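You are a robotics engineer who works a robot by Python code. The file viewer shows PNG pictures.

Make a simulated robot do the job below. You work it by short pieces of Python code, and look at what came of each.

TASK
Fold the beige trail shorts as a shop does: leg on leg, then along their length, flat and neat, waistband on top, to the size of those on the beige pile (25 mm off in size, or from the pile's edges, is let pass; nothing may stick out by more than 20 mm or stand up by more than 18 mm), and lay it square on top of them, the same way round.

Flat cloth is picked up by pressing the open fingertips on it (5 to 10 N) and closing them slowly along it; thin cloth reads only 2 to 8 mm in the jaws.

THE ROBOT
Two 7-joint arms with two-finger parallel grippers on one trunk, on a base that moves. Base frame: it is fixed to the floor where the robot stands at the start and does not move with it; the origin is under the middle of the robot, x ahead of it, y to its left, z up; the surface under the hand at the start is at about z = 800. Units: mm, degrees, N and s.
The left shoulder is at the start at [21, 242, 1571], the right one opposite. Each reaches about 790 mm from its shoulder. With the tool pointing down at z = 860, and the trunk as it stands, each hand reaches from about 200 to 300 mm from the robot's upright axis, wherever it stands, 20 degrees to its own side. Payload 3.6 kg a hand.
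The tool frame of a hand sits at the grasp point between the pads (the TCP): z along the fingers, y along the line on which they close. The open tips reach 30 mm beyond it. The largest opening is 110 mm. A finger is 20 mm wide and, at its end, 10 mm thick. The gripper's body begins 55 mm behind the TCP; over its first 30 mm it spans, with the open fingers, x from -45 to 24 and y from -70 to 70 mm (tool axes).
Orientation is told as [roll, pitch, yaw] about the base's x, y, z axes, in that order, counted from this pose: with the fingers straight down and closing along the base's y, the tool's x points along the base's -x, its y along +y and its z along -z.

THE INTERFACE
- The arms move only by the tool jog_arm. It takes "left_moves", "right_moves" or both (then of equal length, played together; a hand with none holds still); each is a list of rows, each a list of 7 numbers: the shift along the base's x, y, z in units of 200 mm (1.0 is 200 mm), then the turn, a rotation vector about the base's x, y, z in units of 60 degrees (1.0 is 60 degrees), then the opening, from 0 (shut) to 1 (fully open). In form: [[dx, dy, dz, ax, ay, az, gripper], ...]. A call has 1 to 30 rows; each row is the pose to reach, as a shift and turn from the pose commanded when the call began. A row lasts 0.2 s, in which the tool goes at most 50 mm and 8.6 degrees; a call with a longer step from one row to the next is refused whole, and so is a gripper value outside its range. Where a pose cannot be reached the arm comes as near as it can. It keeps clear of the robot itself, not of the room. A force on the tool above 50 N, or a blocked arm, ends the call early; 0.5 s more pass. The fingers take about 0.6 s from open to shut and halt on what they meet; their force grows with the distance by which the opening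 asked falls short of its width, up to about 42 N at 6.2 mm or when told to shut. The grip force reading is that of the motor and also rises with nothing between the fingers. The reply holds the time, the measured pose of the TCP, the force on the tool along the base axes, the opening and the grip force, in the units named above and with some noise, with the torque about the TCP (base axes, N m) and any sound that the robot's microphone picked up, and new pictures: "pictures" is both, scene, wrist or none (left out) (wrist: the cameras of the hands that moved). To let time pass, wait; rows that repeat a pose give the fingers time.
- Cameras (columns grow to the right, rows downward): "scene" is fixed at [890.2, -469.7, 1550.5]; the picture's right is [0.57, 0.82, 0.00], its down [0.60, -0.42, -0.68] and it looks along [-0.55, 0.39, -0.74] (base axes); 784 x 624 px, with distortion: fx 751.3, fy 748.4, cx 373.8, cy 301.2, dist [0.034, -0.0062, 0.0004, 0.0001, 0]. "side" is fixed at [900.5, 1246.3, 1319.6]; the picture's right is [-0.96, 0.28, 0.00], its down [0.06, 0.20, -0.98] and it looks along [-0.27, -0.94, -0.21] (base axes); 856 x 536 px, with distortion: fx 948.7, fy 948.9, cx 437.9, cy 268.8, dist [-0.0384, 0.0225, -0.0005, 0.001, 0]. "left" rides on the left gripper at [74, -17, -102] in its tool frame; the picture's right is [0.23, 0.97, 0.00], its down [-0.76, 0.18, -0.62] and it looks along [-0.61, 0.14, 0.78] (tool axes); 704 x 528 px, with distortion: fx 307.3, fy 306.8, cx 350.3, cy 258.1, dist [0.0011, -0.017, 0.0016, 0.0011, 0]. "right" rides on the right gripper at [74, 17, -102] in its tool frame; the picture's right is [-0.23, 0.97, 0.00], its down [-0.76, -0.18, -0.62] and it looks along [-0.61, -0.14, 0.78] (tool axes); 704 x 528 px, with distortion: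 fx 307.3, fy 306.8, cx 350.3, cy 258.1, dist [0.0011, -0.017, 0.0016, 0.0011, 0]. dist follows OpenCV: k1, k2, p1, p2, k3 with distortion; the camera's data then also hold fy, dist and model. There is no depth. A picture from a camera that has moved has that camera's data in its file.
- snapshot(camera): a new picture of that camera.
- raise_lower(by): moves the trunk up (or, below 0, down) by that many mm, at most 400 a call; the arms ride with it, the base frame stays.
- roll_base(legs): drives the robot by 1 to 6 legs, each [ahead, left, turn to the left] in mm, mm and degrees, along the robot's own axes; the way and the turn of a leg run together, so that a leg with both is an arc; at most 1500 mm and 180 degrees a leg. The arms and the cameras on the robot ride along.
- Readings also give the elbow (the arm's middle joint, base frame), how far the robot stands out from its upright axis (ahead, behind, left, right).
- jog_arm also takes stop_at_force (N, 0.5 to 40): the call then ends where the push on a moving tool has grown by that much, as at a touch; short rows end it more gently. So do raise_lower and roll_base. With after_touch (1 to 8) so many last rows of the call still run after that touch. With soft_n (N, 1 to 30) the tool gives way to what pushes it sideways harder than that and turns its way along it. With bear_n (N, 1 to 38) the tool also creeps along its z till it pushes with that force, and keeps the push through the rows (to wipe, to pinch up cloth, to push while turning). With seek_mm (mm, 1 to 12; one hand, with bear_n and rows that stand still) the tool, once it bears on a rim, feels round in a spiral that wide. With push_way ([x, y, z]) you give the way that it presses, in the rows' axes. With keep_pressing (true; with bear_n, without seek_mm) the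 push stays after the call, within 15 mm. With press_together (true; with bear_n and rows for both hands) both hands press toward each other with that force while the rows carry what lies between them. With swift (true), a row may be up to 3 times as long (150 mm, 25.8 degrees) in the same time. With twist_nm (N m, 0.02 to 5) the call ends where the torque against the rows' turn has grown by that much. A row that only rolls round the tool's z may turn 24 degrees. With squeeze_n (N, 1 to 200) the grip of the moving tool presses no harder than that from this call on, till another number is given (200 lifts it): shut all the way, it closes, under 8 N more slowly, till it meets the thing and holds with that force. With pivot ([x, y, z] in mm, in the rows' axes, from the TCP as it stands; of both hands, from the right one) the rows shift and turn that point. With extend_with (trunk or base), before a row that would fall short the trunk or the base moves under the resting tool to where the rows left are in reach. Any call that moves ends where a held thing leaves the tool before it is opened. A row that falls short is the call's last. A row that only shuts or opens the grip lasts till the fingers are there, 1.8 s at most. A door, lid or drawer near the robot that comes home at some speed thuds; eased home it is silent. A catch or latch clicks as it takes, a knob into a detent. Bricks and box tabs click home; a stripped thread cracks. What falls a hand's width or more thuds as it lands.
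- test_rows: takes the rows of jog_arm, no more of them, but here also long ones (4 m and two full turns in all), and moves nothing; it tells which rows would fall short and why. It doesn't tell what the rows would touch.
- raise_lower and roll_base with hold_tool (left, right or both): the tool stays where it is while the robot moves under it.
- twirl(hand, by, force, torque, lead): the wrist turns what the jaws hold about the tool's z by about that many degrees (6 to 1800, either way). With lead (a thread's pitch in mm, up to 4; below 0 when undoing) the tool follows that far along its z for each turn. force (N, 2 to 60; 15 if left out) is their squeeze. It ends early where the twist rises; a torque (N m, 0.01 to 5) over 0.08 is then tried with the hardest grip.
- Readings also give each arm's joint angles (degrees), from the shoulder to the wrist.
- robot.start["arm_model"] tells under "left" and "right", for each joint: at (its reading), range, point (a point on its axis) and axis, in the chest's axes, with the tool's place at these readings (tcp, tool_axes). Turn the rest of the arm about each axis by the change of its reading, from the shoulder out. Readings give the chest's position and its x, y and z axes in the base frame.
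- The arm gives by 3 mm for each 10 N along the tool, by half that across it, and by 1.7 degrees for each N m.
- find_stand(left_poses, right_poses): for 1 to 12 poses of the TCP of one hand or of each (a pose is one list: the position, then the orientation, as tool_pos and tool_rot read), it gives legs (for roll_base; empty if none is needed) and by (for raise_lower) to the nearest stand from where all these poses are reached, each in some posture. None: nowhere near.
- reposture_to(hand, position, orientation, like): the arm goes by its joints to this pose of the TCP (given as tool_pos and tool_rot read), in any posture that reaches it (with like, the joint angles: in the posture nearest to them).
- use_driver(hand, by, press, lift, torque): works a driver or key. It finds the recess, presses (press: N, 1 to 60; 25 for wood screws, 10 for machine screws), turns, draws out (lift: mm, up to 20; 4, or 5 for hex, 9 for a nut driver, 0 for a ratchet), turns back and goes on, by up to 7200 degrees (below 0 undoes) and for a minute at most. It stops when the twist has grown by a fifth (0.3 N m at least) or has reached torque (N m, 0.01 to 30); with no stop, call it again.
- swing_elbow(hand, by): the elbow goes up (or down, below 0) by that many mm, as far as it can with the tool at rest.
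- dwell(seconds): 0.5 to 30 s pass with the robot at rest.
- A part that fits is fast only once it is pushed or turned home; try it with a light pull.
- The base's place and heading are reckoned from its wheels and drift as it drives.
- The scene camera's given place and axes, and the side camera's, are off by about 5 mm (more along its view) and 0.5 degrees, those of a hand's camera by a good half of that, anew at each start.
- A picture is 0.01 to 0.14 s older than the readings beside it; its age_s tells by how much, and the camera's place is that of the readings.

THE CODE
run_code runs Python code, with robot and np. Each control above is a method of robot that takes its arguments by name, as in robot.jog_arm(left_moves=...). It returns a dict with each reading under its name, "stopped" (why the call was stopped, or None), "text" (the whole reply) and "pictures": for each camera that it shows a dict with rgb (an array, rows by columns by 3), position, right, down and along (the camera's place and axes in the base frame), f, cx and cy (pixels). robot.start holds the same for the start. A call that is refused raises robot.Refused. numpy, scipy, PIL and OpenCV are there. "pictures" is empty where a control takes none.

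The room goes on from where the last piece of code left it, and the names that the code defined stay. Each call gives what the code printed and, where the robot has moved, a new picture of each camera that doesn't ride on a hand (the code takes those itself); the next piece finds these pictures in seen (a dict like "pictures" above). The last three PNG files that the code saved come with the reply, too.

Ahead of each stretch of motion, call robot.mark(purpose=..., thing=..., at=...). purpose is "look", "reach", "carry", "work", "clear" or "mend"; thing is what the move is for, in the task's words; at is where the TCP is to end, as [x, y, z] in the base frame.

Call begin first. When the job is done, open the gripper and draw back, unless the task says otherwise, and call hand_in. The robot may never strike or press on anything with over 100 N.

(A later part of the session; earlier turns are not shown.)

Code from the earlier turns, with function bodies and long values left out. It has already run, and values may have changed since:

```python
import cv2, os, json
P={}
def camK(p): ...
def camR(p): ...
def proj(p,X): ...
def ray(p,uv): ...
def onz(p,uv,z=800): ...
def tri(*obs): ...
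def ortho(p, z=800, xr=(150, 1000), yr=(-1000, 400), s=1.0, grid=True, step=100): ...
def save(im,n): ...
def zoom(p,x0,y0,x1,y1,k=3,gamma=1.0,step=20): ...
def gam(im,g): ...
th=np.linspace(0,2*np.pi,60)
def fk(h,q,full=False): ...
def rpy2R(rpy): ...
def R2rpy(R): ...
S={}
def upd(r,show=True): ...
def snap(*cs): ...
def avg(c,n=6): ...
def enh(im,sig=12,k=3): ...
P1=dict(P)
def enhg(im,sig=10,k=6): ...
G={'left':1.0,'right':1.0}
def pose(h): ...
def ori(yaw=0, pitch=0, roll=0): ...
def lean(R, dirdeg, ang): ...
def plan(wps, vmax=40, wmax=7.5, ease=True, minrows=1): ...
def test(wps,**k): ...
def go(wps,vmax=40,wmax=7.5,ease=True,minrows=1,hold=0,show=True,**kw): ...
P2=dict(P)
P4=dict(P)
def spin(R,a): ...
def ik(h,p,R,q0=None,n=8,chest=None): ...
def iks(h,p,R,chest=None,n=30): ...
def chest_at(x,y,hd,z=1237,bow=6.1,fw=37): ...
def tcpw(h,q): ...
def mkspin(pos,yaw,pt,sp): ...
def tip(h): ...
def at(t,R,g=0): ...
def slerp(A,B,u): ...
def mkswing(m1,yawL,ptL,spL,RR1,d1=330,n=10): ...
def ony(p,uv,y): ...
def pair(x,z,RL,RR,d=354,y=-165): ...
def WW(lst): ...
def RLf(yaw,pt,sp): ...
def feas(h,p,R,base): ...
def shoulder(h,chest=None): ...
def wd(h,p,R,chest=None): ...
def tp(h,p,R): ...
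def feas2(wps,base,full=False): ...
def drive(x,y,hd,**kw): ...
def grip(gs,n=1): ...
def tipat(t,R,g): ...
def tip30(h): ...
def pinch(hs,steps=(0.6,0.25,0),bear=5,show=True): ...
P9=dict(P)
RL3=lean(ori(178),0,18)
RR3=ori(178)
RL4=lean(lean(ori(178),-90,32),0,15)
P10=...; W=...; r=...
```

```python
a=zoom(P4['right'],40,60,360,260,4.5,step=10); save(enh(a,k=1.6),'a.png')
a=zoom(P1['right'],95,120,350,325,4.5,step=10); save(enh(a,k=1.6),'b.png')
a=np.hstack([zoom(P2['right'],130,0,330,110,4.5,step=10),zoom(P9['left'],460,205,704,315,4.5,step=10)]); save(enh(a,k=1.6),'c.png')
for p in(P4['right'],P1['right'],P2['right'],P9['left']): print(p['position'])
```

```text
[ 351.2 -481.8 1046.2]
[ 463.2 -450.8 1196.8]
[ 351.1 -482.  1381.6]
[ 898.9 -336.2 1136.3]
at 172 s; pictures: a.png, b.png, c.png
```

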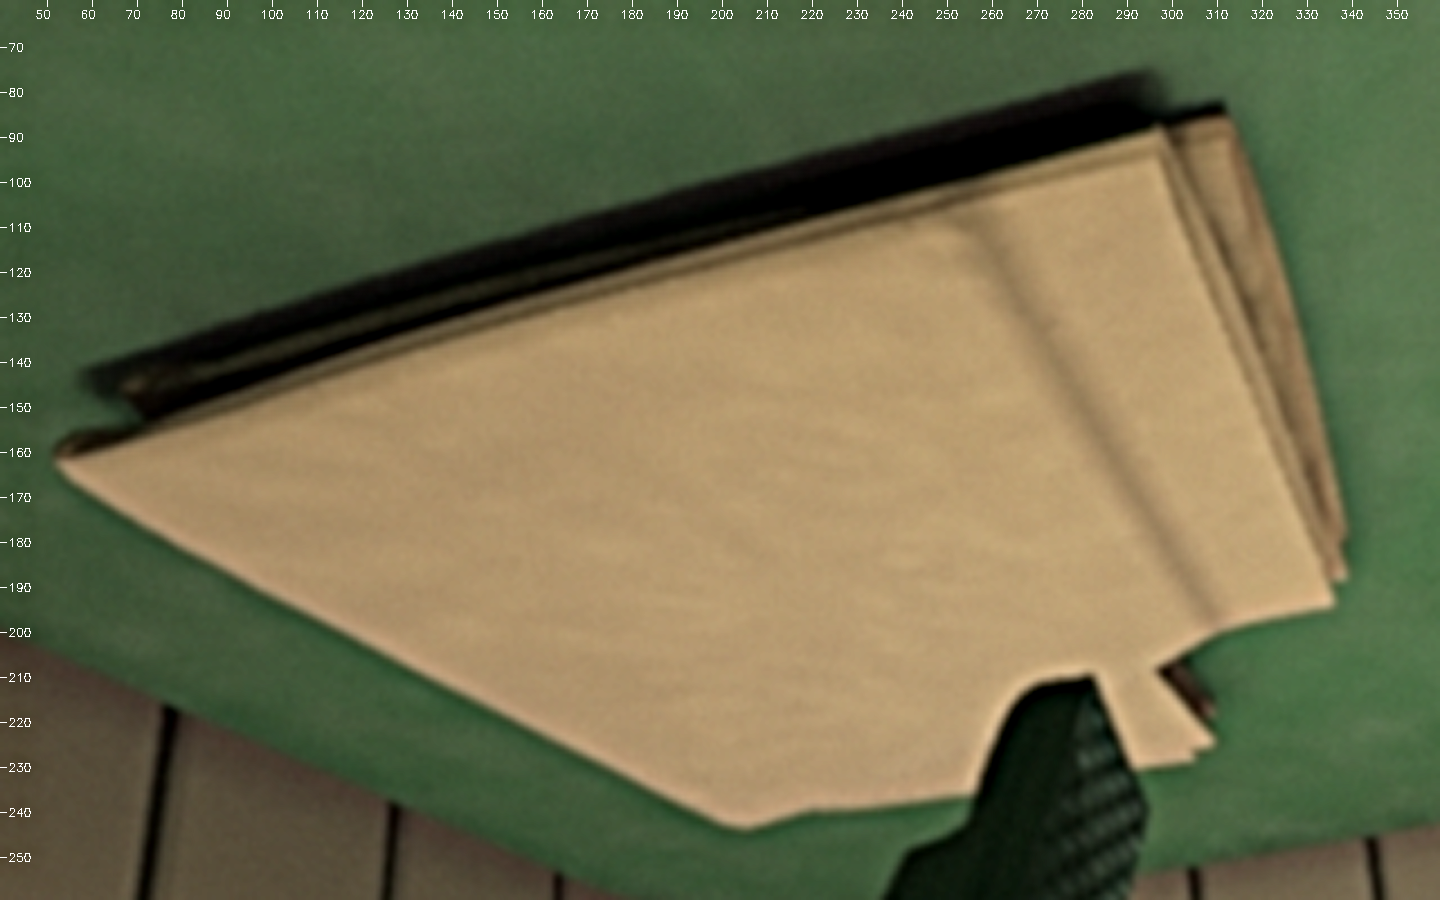

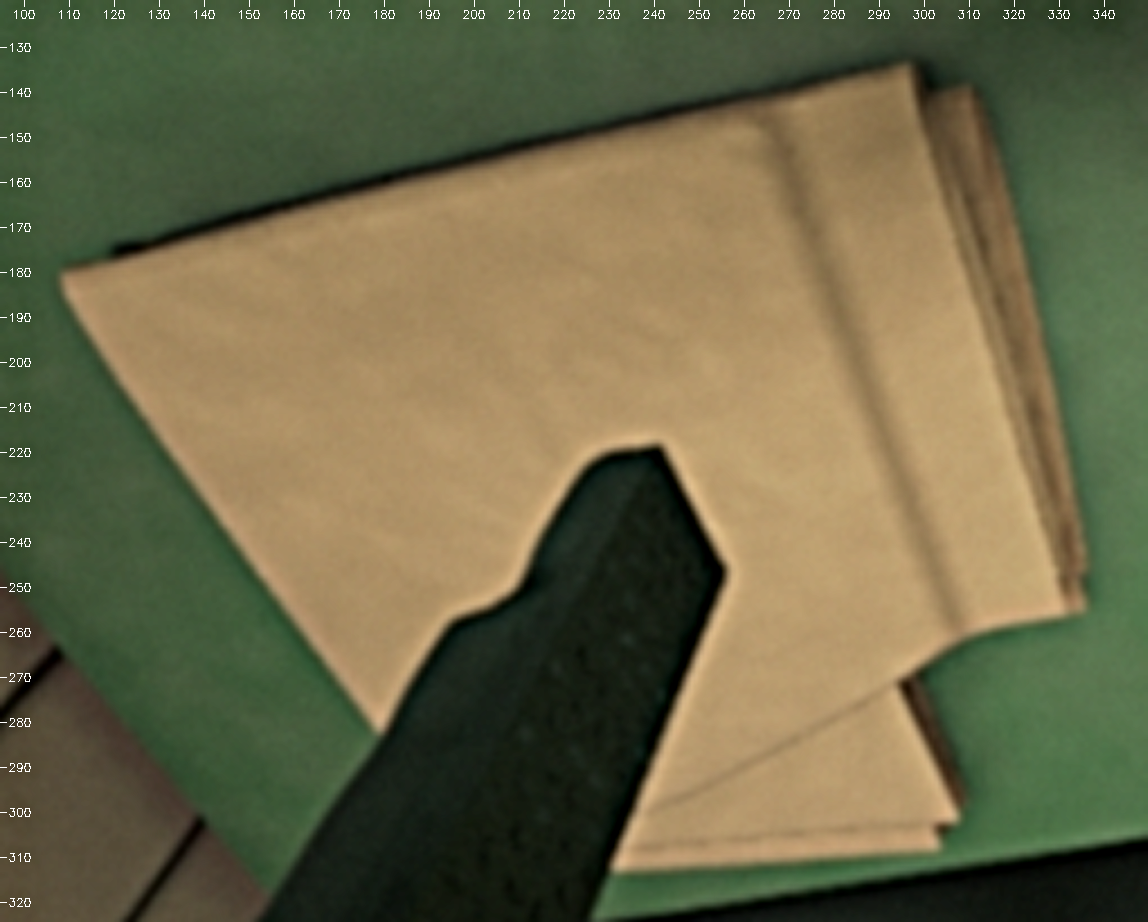

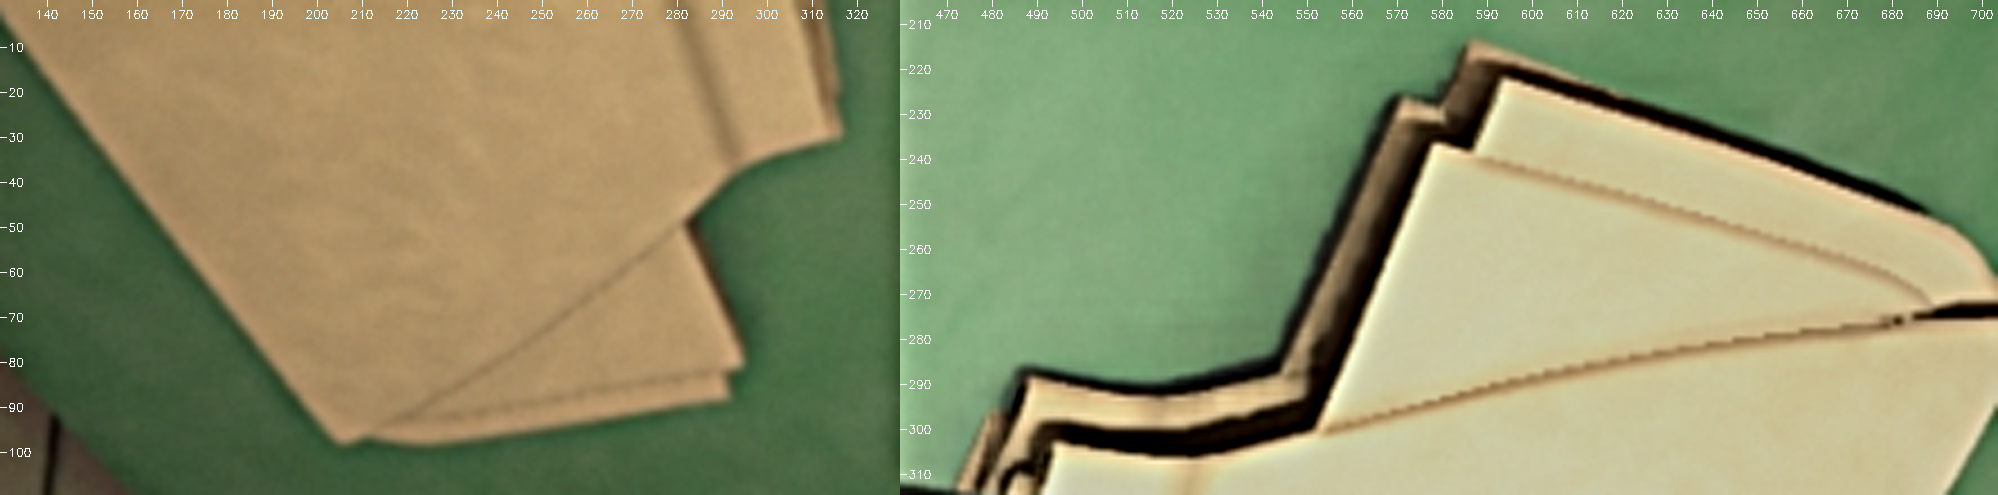

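```python
PILE={}
for nm,obs in dict(W1=[(P4['right'],(297,90)),(P1['right'],(297,134)),(P1['left'],(12,40))],
  W2=[(P4['right'],(336,193)),(P1['right'],(331,256)),(P2['right'],(313,30)),(P9['left'],(494,303))],
  F1=[(P4['right'],(53,162)),(P1['right'],(109,180))],
  F2=[(P4['right'],(205,243)),(P2['right'],(206,98))],
  H=[(P4['right'],(309,224)),(P1['right'],(307,302)),(P2['right'],(295,81)),(P9['left'],(578,237))],
  H2=[(P4['right'],(305,228)),(P1['right'],(303,308)),(P2['right'],(291,88)),(P9['left'],(594,222))]).items():
    X,res=tri(*obs); PILE[nm]=X; print(nm,X,res)
print('table end',onz(P4['right'],[(77,217),(127,239),(163,254)],801),onz(P1['right'],[(107,265),(140,302),(23,160)],801))
print('wall line',tri((P4['right'],(77,217)),(P1['right'],(107,265))),tri((P4['right'],(127,239)),(P1['right'],(140,302))))
print(S['left_elbow'],S['right_elbow'])
z=zoom(P10['side'],540,370,740,536,5,gamma=0.6,step=10)
for zz,rr in[(800,60),(760,90),(835,90)]:
    uv=proj(P10['side'],np.c_[189+rr*np.cos(th),-29+rr*np.sin(th),np.full(60,zz)]); cv2.polylines(z,[((uv-[540,370]+.5)*5).astype(np.int32)],True,(255,0,0),1)
save(z,'a.png')
```

```text
W1 [ 556.7 -540.9  821. ] [array([-0.7,  2. ]), array([ 0.2, -0.1]), array([ 1. , -0.7])]
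W2 [ 747.9 -552.   816.3] [array([-1.2, -0.6]), array([-0.1,  0.2]), array([1.3, 0.3]), array([0.3, 0.4])]
F1 [ 554.5 -800.8  824.2] [array([ 0.3, -0.1]), array([-0.3, -0. ])]
F2 [ 818.2 -815.6  820. ] [array([-1.2, -0. ]), array([1. , 0.2])]
H [ 842.  -623.3  813.7] [array([-0.3,  0.1]), array([-0.3,  0.1]), array([0.4, 0.1]), array([-0.7, -0.1])]
H2 [ 860.5 -638.   810. ] [array([-0.8, -0.4]), array([-0.5,  0.5]), array([0.9, 0.4]), array([-1.1,  0.3])]
table end [[ 682.9 -931.6  801. ]
 [ 778.3 -939.7  801. ]
 [ 869.1 -945.   801. ]] [[ 693.2 -934.8  801. ]
 [ 786.  -937.3  801. ]
 [ 505.  -921.9  801. ]]
wall line (array([ 700.5, -953.2,  787.8]), [array([ 1.2, -0.4]), array([-1.2,  0. ])]) (array([ 793.2, -952.1,  791.9]), [array([ 1.7, -0.6]), array([-1.7,  0.2])])
[592.9, 353.0, 1291.2] [352.0, -377.8, 1122.9]
at 172 s; pictures: a.png
```

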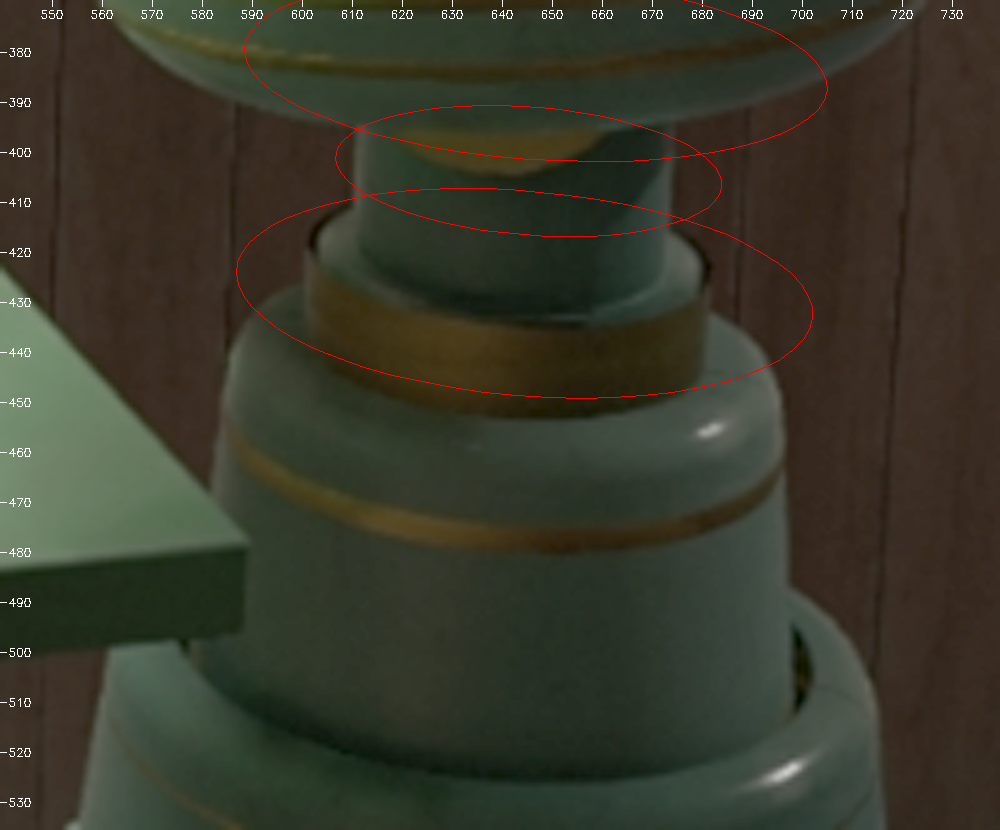

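```python
def elbow(h,q,chest):
    return (chest[1]@fk(h,q,True)[2][3]+chest[0]).round()
c1=chest_at(235,-50,-28)
for h,t,R,q0 in[('left',[688,62,806],ori(-2),[30,40,-30,110,90,-110,90]),('right',[680,-165,806],ori(-2),[55,0,-50,60,80,-110,70]),
   ('left',[688,50,1090],ori(-2,30),[50,50,-30,110,110,-120,90]),('right',[680,-160,1090],ori(-2,30),[70,0,-50,80,90,-120,70])]:
    p=tipat(t,R,0)[0]; e_,q=ik(h,p,R,q0=q0,chest=c1); print(h,t,wd(h,p,R,c1),e_,q,elbow(h,q,c1))
for base in[(240,-430,-50),(240,-470,-50),(240,-450,-58)]:
    c2=chest_at(*base); print(base)
    for h,t,R,q0 in[('left',[790,-545,1085],ori(-92,30),[60,30,-40,90,90,-120,40]),('right',[582,-545,1085],ori(-92,30),[70,0,-50,90,90,-120,140]),
       ('left',[790,-795,850],ori(-92,12),[60,10,-50,50,70,-100,40]),('right',[582,-787,850],ori(-92,12),[60,0,-50,60,70,-100,130]),('left',[825,-795,850],ori(-92,12),[60,10,-50,50,70,-100,40])]:
        p=tipat(t,R,0)[0]; e_,q=ik(h,p,R,q0=q0,chest=c2); print('  ',h,t,wd(h,p,R,c2),e_,q,elbow(h,q,c2))
```

```text
left [688, 62, 806] 365 0.0 [  15.   52.  -32.  117.   85. -111.  102.] [ 559.  319. 1037.]
right [680, -165, 806] 564 0.0 [  55.  -16.  -65.   53.   72. -109.   68.] [ 426. -299. 1052.]
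left [688, 50, 1090] 203 33.0 [ 139.   66. -122.  144.  113. -106.  134.] [ 633.  323. 1326.]
right [680, -160, 1090] 423 0.0 [  80.   -3.  -67.  102.   96. -131.  110.] [ 458. -393. 1160.]
(240, -430, -50)
   left [790, -545, 1085] 355 0.0 [  30.   60.    3.  119.  124. -121.   32.] [ 726. -212. 1106.]
   right [582, -545, 1085] 533 80.0 [ 134.  -23. -103.   89.  142.  -98.  172.] [ 347. -703. 1400.]
   left [790, -795, 850] 569 0.0 [ 62.  15. -45.  50.  77. -96.   8.] [ 679. -482. 1080.]
   right [582, -787, 850] 533 0.0 [  56.   -7.  -62.   67.   72. -125.  144.] [ 296. -774. 1048.]
   left [825, -795, 850] 590 0.0 [ 68.  12. -44.  35.  76. -90.  -4.] [ 678. -505. 1108.]
(240, -470, -50)
   left [790, -545, 1085] 344 0.0 [  19.   57.   18.  122.  131. -131.   34.] [ 706. -235. 1083.]
   right [582, -545, 1085] 548 106.0 [ 138.  -23. -101.   91.  144.  -94.  172.] [ 339. -733. 1415.]
   left [790, -795, 850] 540 0.0 [  56.   23.  -44.   64.   80. -100.   13.] [ 694. -475. 1061.]
   right [582, -787, 850] 526 0.0 [  54.  -10.  -65.   70.   73. -129.  151.] [ 302. -795. 1042.]
   left [825, -795, 850] 562 0.0 [ 60.  21. -43.  54.  79. -97.   5.] [ 696. -492. 1077.]
(240, -450, -58)
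   left [790, -545, 1085] 328 0.0 [   7.   54.   37.  125.  137. -140.   41.] [ 711. -253. 1066.]
   right [582, -545, 1085] 556 117.0 [133. -23. -96.  93. 137. -98. 172.] [ 309. -736. 1398.]
   left [790, -795, 850] 523 0.0 [  51.   32.  -40.   71.   82. -101.   18.] [ 713. -468. 1057.]
   right [582, -787, 850] 558 0.0 [  61.  -18.  -73.   56.   74. -115.  139.] [ 297. -765. 1077.]
   left [825, -795, 850] 545 0.0 [ 54.  31. -38.  62.  81. -99.  10.] [ 715. -480. 1067.]
at 172 s; pictures: none, as the robot has not moved
```

```python
robot.mark(purpose='reach',thing='beige trail shorts',at=[688,66,900])
r=drive(235,-50,-28)
RG=ori(-2)
W={'left':[([790,200,990],ori(225),0.6),([750,130,960],ori(290),0.6),tipat([688,66,885],RG,0.6)],
   'right':[([590,-120,960],ori(115),0.5),([640,-160,945],ori(55),0.5),tipat([680,-180,885],RG,0.5)]}
test(W,wmax=8.2,ease=False)
```

```text
stopped None t 174.3
left [806.5, 224.4, 1010.0] [-4.9, 8.5, 159.9] F [0.4, 0.4, 0.6] w 54.6 g 0.0 q [10.6, 102.0, -20.9, 112.1, 108.2, -77.1, -128.2]
right [559.2, -95.3, 960.1] [-0.2, -0.4, 170.3] F [0.1, 0.0, 0.0] w 54.9 g 0.1 q [74.7, -7.0, -87.6, 97.4, 110.8, -120.1, -54.6]
base [234.5, -50.1, -28.1] chest [270.6, -68.2, 1236.1]
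25 rows: left hand would fall short: row 23, 24, 25 (row 23: joint 2, 7 at its end (1 is at the shoulder); short by 2.0 mm and 85.0 degrees; another posture of the arm reaches the last pose; with extend_with the robot looks for a place from which the rows are in reach)
at 174 s; pictures: scene, side
```

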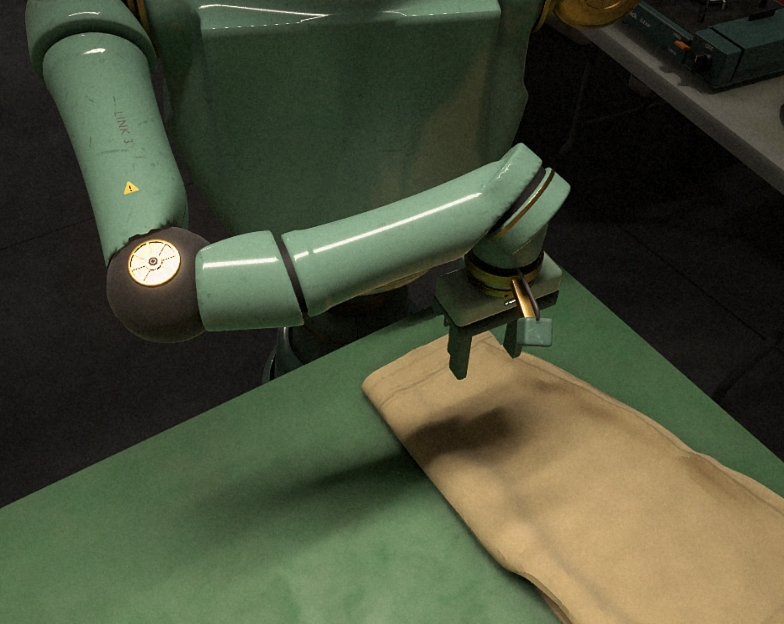

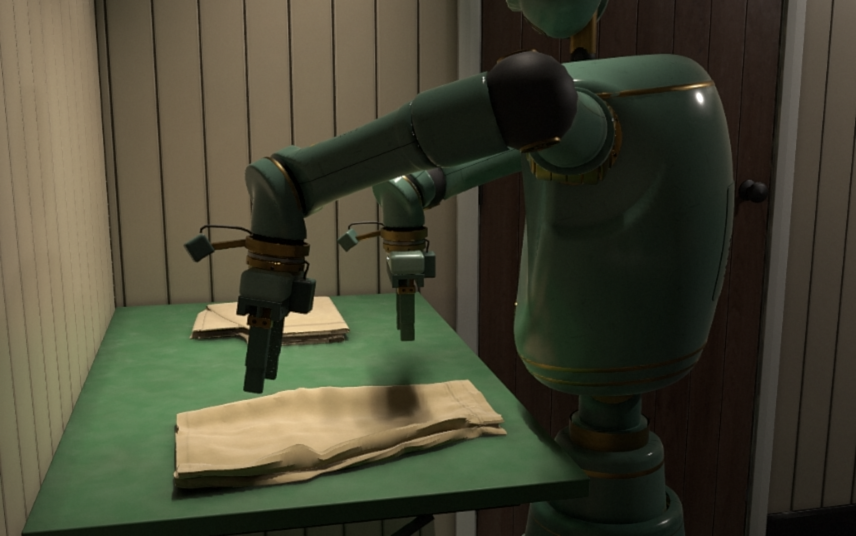

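```python
_plan=plan
def plan(*a,**k):
    out=_plan(*a,**k)
    for h,v in out.items():
        prev=np.zeros(3)
        for row in v:
            w=row[3:6]; n=np.linalg.norm(w)
            if n>1e-6:
                alt=w*(n-6)/n
                if np.linalg.norm(alt-prev)<np.linalg.norm(w-prev): row[3:6]=alt
            prev=row[3:6].copy()
    return out
if 'every row' in test(W,wmax=8.2,ease=False)['text']:
    r=go(W,wmax=8.2,ease=False)
    avg('left',4); avg('right',4); avg('scene',4); P11=dict(P)
    save(np.hstack([P['left']['rgb'][:360],P['right']['rgb'][:360]]),'a.png')
    save(np.hstack([enh(ortho(P['left'],z=822,xr=(590,800),yr=(-40,140),s=4,step=20),k=1.5),enh(ortho(P['right'],z=815,xr=(590,800),yr=(-260,-80),s=4,step=20),k=1.5)]),'b.png')
```

```text
25 rows: every row is in reach
stopped None t 179.7
left [687.2, 65.7, 915.7] [0.3, 0.1, -1.9] F [0.5, 0.4, 0.1] w 64.5 g 0.1 q [-48.5, 134.2, 13.5, 126.9, 92.3, -43.3, 106.0]
right [679.7, -180.4, 915.5] [-0.1, -0.1, -2.1] F [0.2, 0.2, 0.1] w 54.9 g 0.1 q [84.6, -7.4, -99.4, 67.1, 110.3, -93.7, 78.4]
base [234.5, -50.0, -28.1] chest [270.3, -68.2, 1235.3]
at 180 s; pictures: scene, side, a.png, b.png
```

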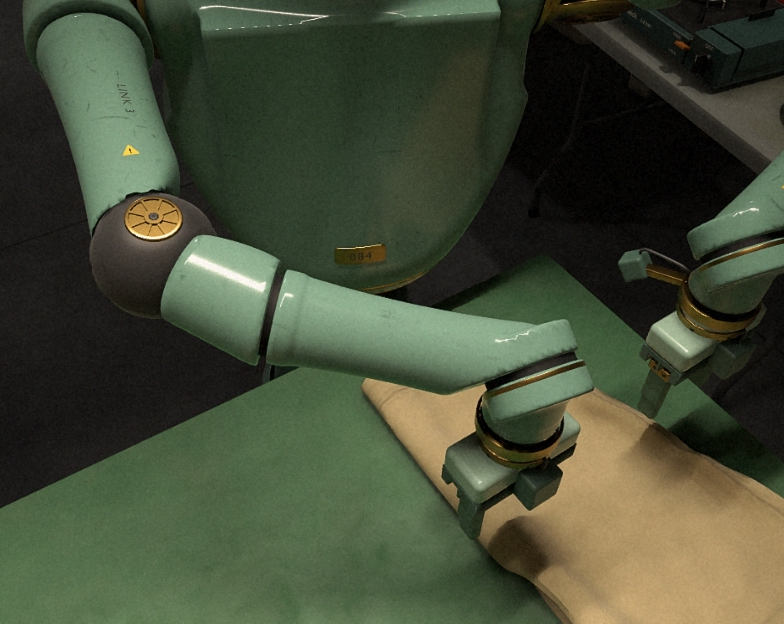

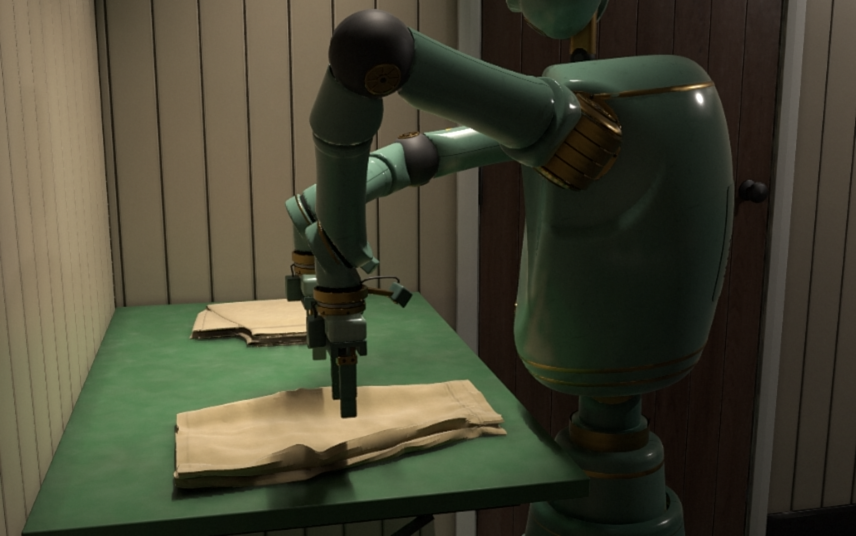

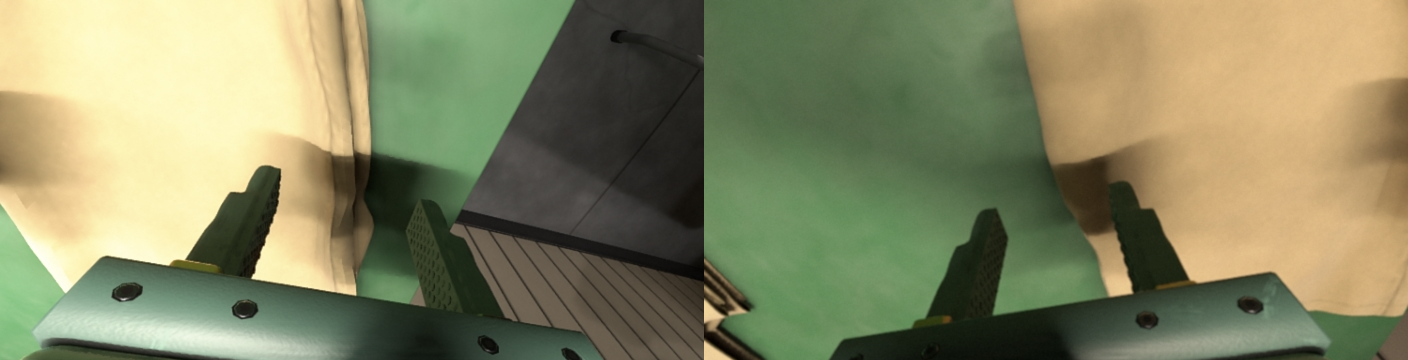

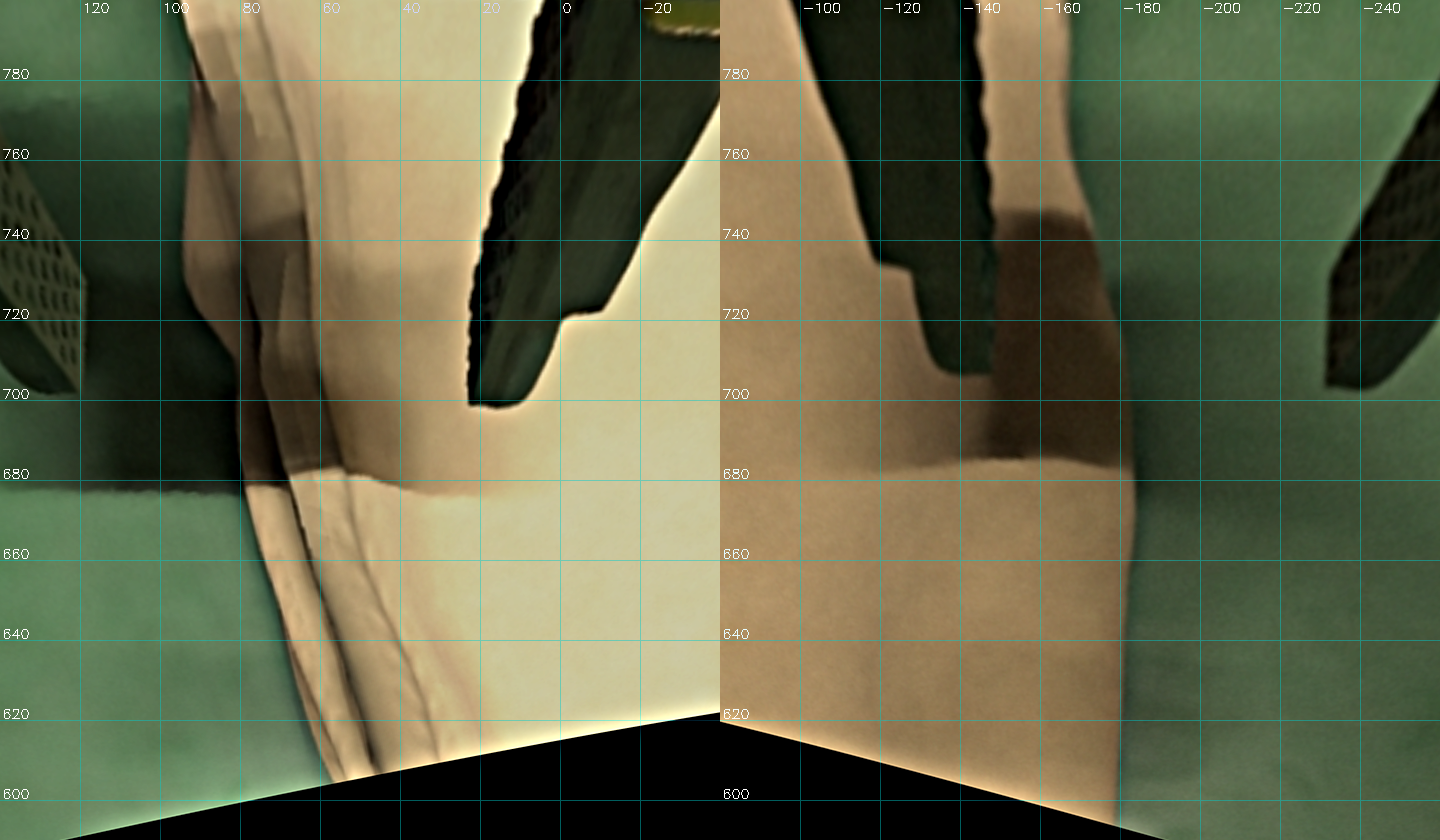

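```python
q0=np.array(S['left_joint angles'])
def fkw(h,q):
    T,B=fk(h,q); c,A=np.array(S['chest position']),np.array(S['chest axes']).T; return A@T+c,A@B
for pw in([688,62,915],[688,62,960]):
  for g in([15,60,-30,125,100,-120,110],[40,75,-60,125,110,-90,110],[0,80,-20,125,100,-90,110]):
    e_,qg=ik('left',pw,RG,q0=g,n=1); path=np.array([(lambda T,B:T+30*B[:,2])(*fkw('left',q0+(qg-q0)*u)) for u in np.linspace(0,1,9)])
    print(pw,e_,qg,path[[2,4,6]].round().tolist(),path[:,2].min().round())
```

```text
[688, 62, 915] 0.0 [  22.   59.  -30.  126.  102. -123.  115.] [[724.0, 159.0, 913.0], [710.0, 193.0, 904.0], [691.0, 156.0, 882.0]] 877.0
[688, 62, 915] 0.0 [  46.   70.  -61.  126.   99. -103.  112.] [[730.0, 174.0, 921.0], [712.0, 207.0, 907.0], [690.0, 159.0, 880.0]] 875.0
[688, 62, 915] 0.0 [  26.   62.  -35.  126.  101. -118.  114.] [[726.0, 160.0, 915.0], [713.0, 194.0, 906.0], [695.0, 155.0, 884.0]] 880.0
[688, 62, 960] 0.0 [  31.   63.  -32.  130.  113. -127.  122.] [[720.0, 156.0, 924.0], [704.0, 183.0, 926.0], [687.0, 144.0, 918.0]] 886.0
[688, 62, 960] 0.0 [  53.   72.  -59.  130.  108. -109.  116.] [[729.0, 168.0, 931.0], [711.0, 195.0, 930.0], [692.0, 145.0, 917.0]] 886.0
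[688, 62, 960] 0.0 [  34.   65.  -36.  130.  112. -123.  120.] [[722.0, 157.0, 925.0], [706.0, 184.0, 927.0], [688.0, 143.0, 918.0]] 886.0
at 180 s; pictures: none, as the robot has not moved
```

```python
r=upd(robot.reposture_to(hand='left',position=[688,66,915],orientation=R2rpy(RG).tolist(),like=[26,62,-35,126,101,-118,114]))
W={'left':[tipat([688,70,850],RG,0.51),tipat([688,70,818],RG,0.51)],'right':[tipat([680,-180,850],RG,0.42),tipat([680,-180,818],RG,0.42)]}
if 'every row' in test(W,vmax=20)['text']:
    r=go(W,vmax=20,show=False)
    r=go({'left':[tipat([688,70,800],RG,0.51)],'right':[tipat([680,-180,800],RG,0.42)]},vmax=4,ease=False,stop_at_force=3)
    print(tip30('left'),tip30('right'))
    snap('left','right','side')
    save(np.hstack([zoom(P['left'],200,40,520,320,2.5),zoom(P['right'],200,40,520,320,2.5)]),'a.png')
    save(zoom(P['side'],240,380,460,505,6,gamma=0.8),'b.png')
```

```text
stopped None t 182.4
left [689.0, 65.7, 915.1] [0.1, -0.1, -2.0] F [0.6, 0.6, 0.2] w 64.5 g 0.0 q [27.7, 63.9, -37.8, 126.5, 100.5, -115.0, 112.9]
right [679.7, -179.4, 915.3] [-0.1, -0.1, -1.9] F [0.1, 0.0, 0.2] w 54.9 g 0.2 q [84.5, -7.4, -99.4, 67.0, 110.1, -93.6, 78.2]
base [234.5, -50.0, -28.1] chest [270.3, -67.9, 1236.1]
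4 rows: every row is in reach
stopped stopped in row 5 (left hand): the force on the tool changed by as much as was asked; the commanded pose now lies on the row's line, as far along as the tool got t 185.2
left [687.7, 69.6, 836.7] [-0.1, -0.1, -2.0] F [0.3, 1.0, 1.8] w 56.4 g 0.1 q [18.9, 58.6, -38.9, 117.9, 84.5, -103.7, 102.1]
right [680.3, -179.9, 835.8] [0.0, 0.1, -2.0] F [0.0, 0.0, 0.7] w 46.5 g 0.0 q [74.8, -11.0, -101.5, 55.3, 101.4, -86.4, 69.7]
base [234.5, -50.0, -28.1] chest [269.8, -67.9, 1236.0]
[687.8  69.5 806.7] [ 680.2 -179.9  805.8]
at 185 s; pictures: scene, side, a.png, b.png
```

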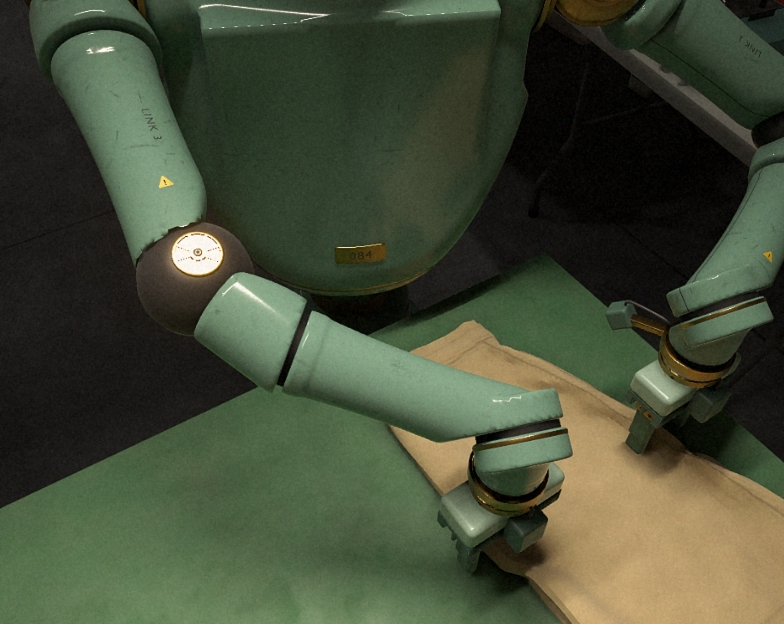

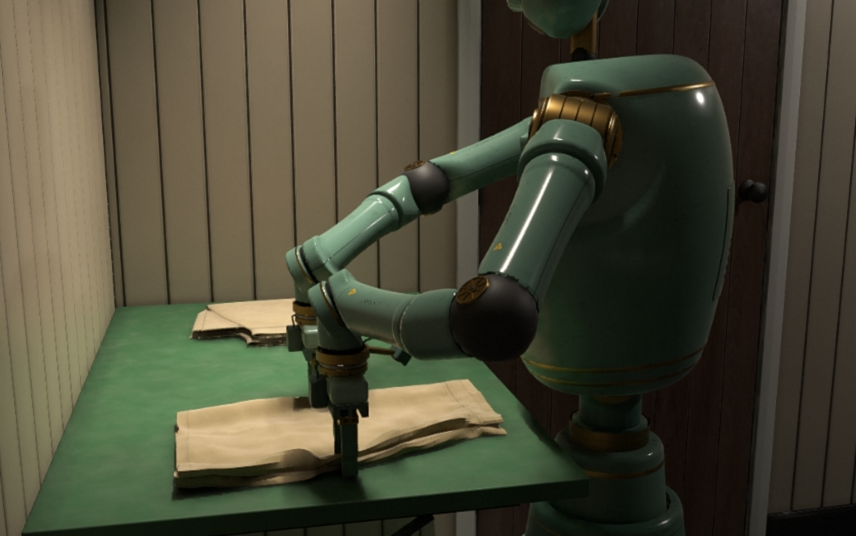

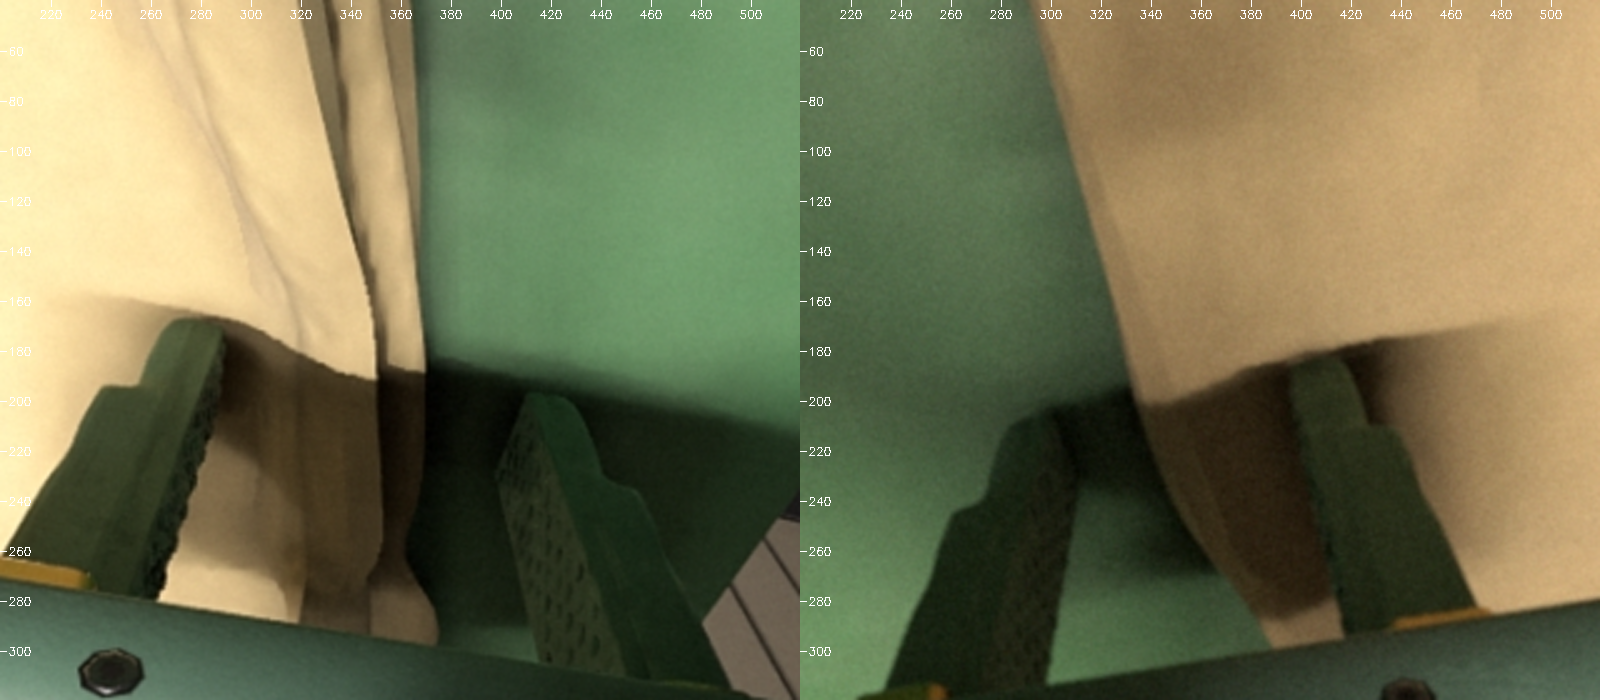

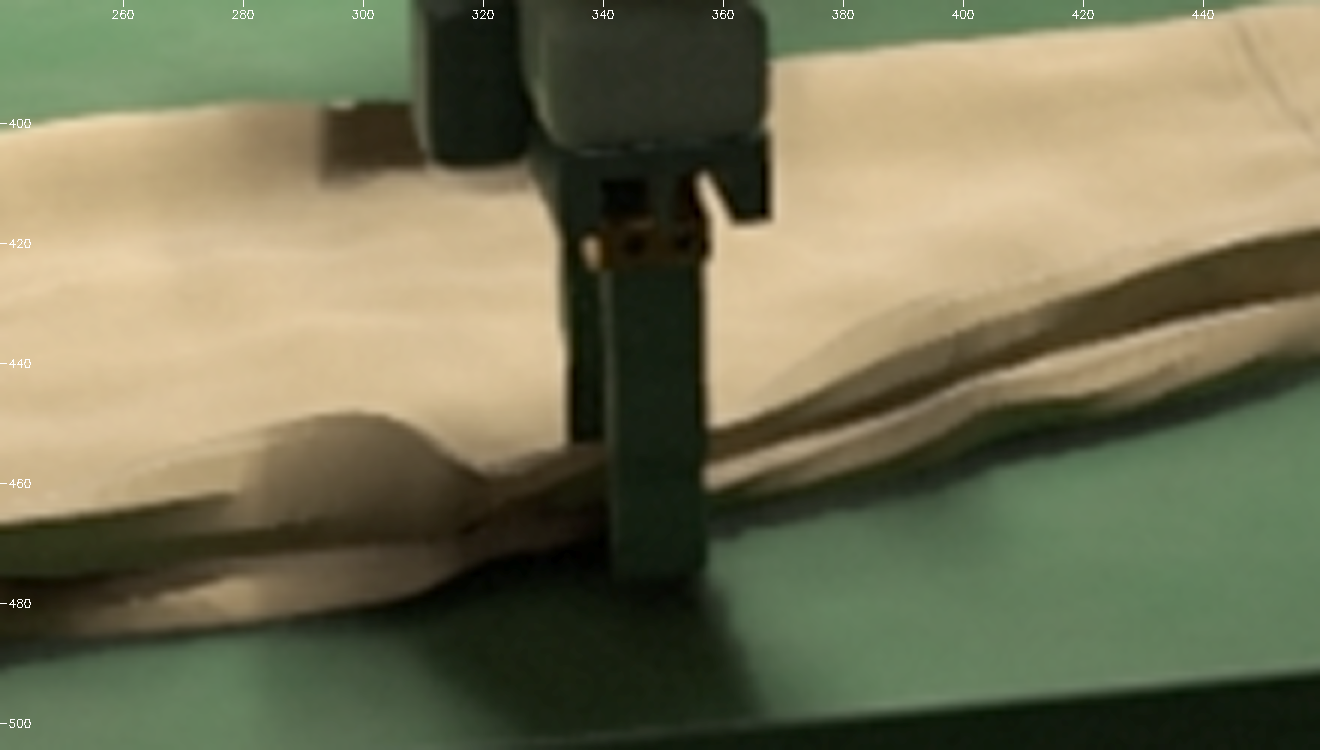

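```python
def pinch_in(sh,n=10,bear=5,wend=7):
    args={}
    for h,d in sh.items():
        w0=S[h+'_width']; d=np.array(d,float); rows=[]
        for i in range(1,n+1):
            w=w0+(wend-w0)*i/n; rows.append(list(d*(w0-w)/2/200)+[0,0,0,w/110])
        rows.append(list(d*((w0-wend)/2+1)/200)+[0,0,0,0]); rows.append(rows[-1])
        args[h+'_moves']=rows; G[h]=0.0
    return upd(robot.jog_arm(**args,bear_n=bear,pictures='none'))
ey=RG[:,1]
robot.mark(purpose='reach',thing='beige trail shorts',at=[687,44,836])
r=pinch_in({'left':-ey,'right':ey})
print(tip30('left'),tip30('right'))
snap('left','right','side')
save(np.hstack([zoom(P['left'],200,40,520,320,2.5),zoom(P['right'],200,40,520,320,2.5)]),'a.png')
save(zoom(P['side'],240,380,460,505,6,gamma=0.8),'b.png')
```

```text
stopped None t 188.0
left [687.2, 44.9, 835.7] [0.0, -0.2, -1.9] F [0.2, 2.7, 6.3] w 3.6 g 41.8 q [22.5, 54.2, -41.4, 116.6, 84.6, -107.8, 105.7]
right [681.3, -160.5, 833.8] [0.0, -0.2, -2.1] F [0.3, -2.1, 5.4] w 2.4 g 41.8 q [73.8, -14.2, -101.5, 52.4, 100.6, -86.1, 70.3]
base [234.5, -50.0, -28.1] chest [269.3, -67.7, 1236.0]
[687.3  44.9 805.7] [ 681.4 -160.5  803.8]
at 188 s; pictures: scene, side, a.png, b.png
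```

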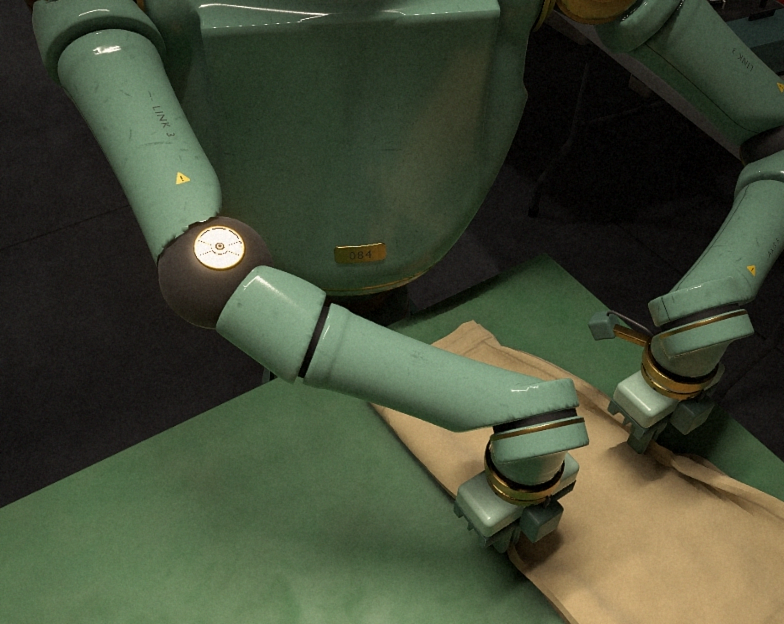

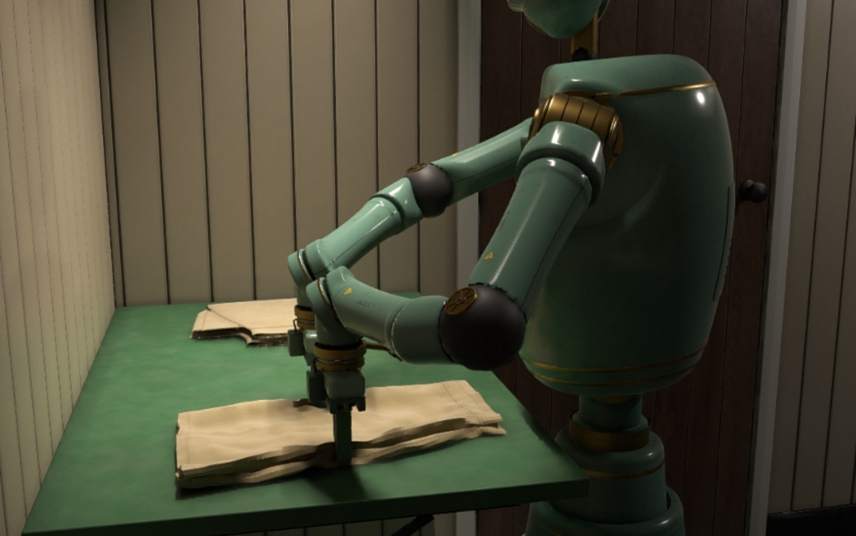

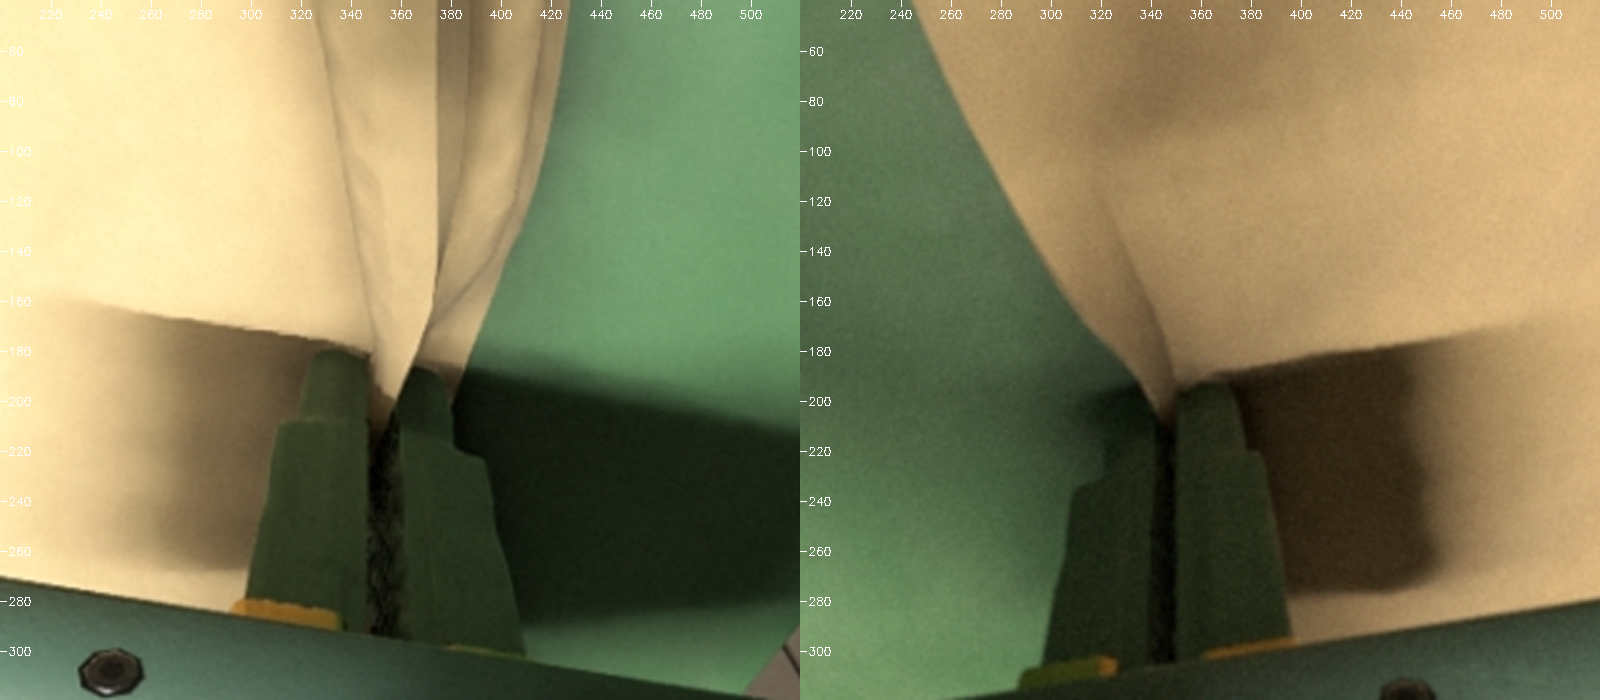

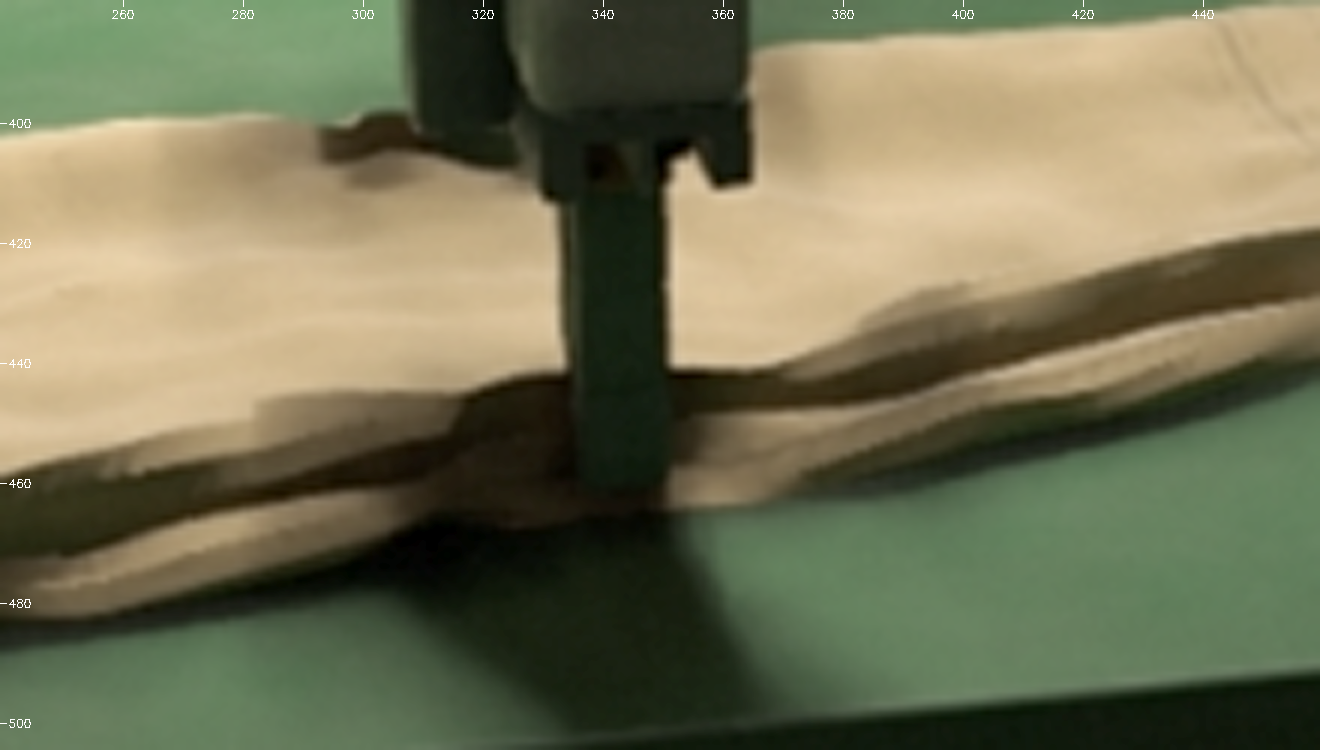

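```python
robot.mark(purpose='work',thing='beige trail shorts',at=[687,45,880])
r=go({'left':[tipat([687,45,850],RG,0)],'right':[tipat([681,-160.5,850],RG,0)]},vmax=12)
snap('left','right','side')
save(np.hstack([zoom(P['left'],200,40,520,320,2.5),zoom(P['right'],200,40,520,320,2.5)]),'a.png')
save(zoom(P['side'],160,350,520,505,4,gamma=0.7),'b.png')
```

```text
stopped None t 189.5
left [687.1, 43.8, 878.5] [0.1, 0.3, -1.9] F [0.4, 0.3, -0.3] w 3.6 g 42.2 q [27.7, 57.5, -41.9, 121.7, 93.9, -113.8, 112.1]
right [680.6, -159.6, 878.0] [0.4, 0.2, -2.1] F [0.2, 0.0, -0.4] w 2.4 g 41.4 q [78.7, -11.6, -99.3, 60.1, 105.3, -91.5, 75.7]
base [234.5, -50.0, -28.1] chest [270.4, -68.0, 1236.0]
at 189 s; pictures: scene, side, a.png, b.png
```

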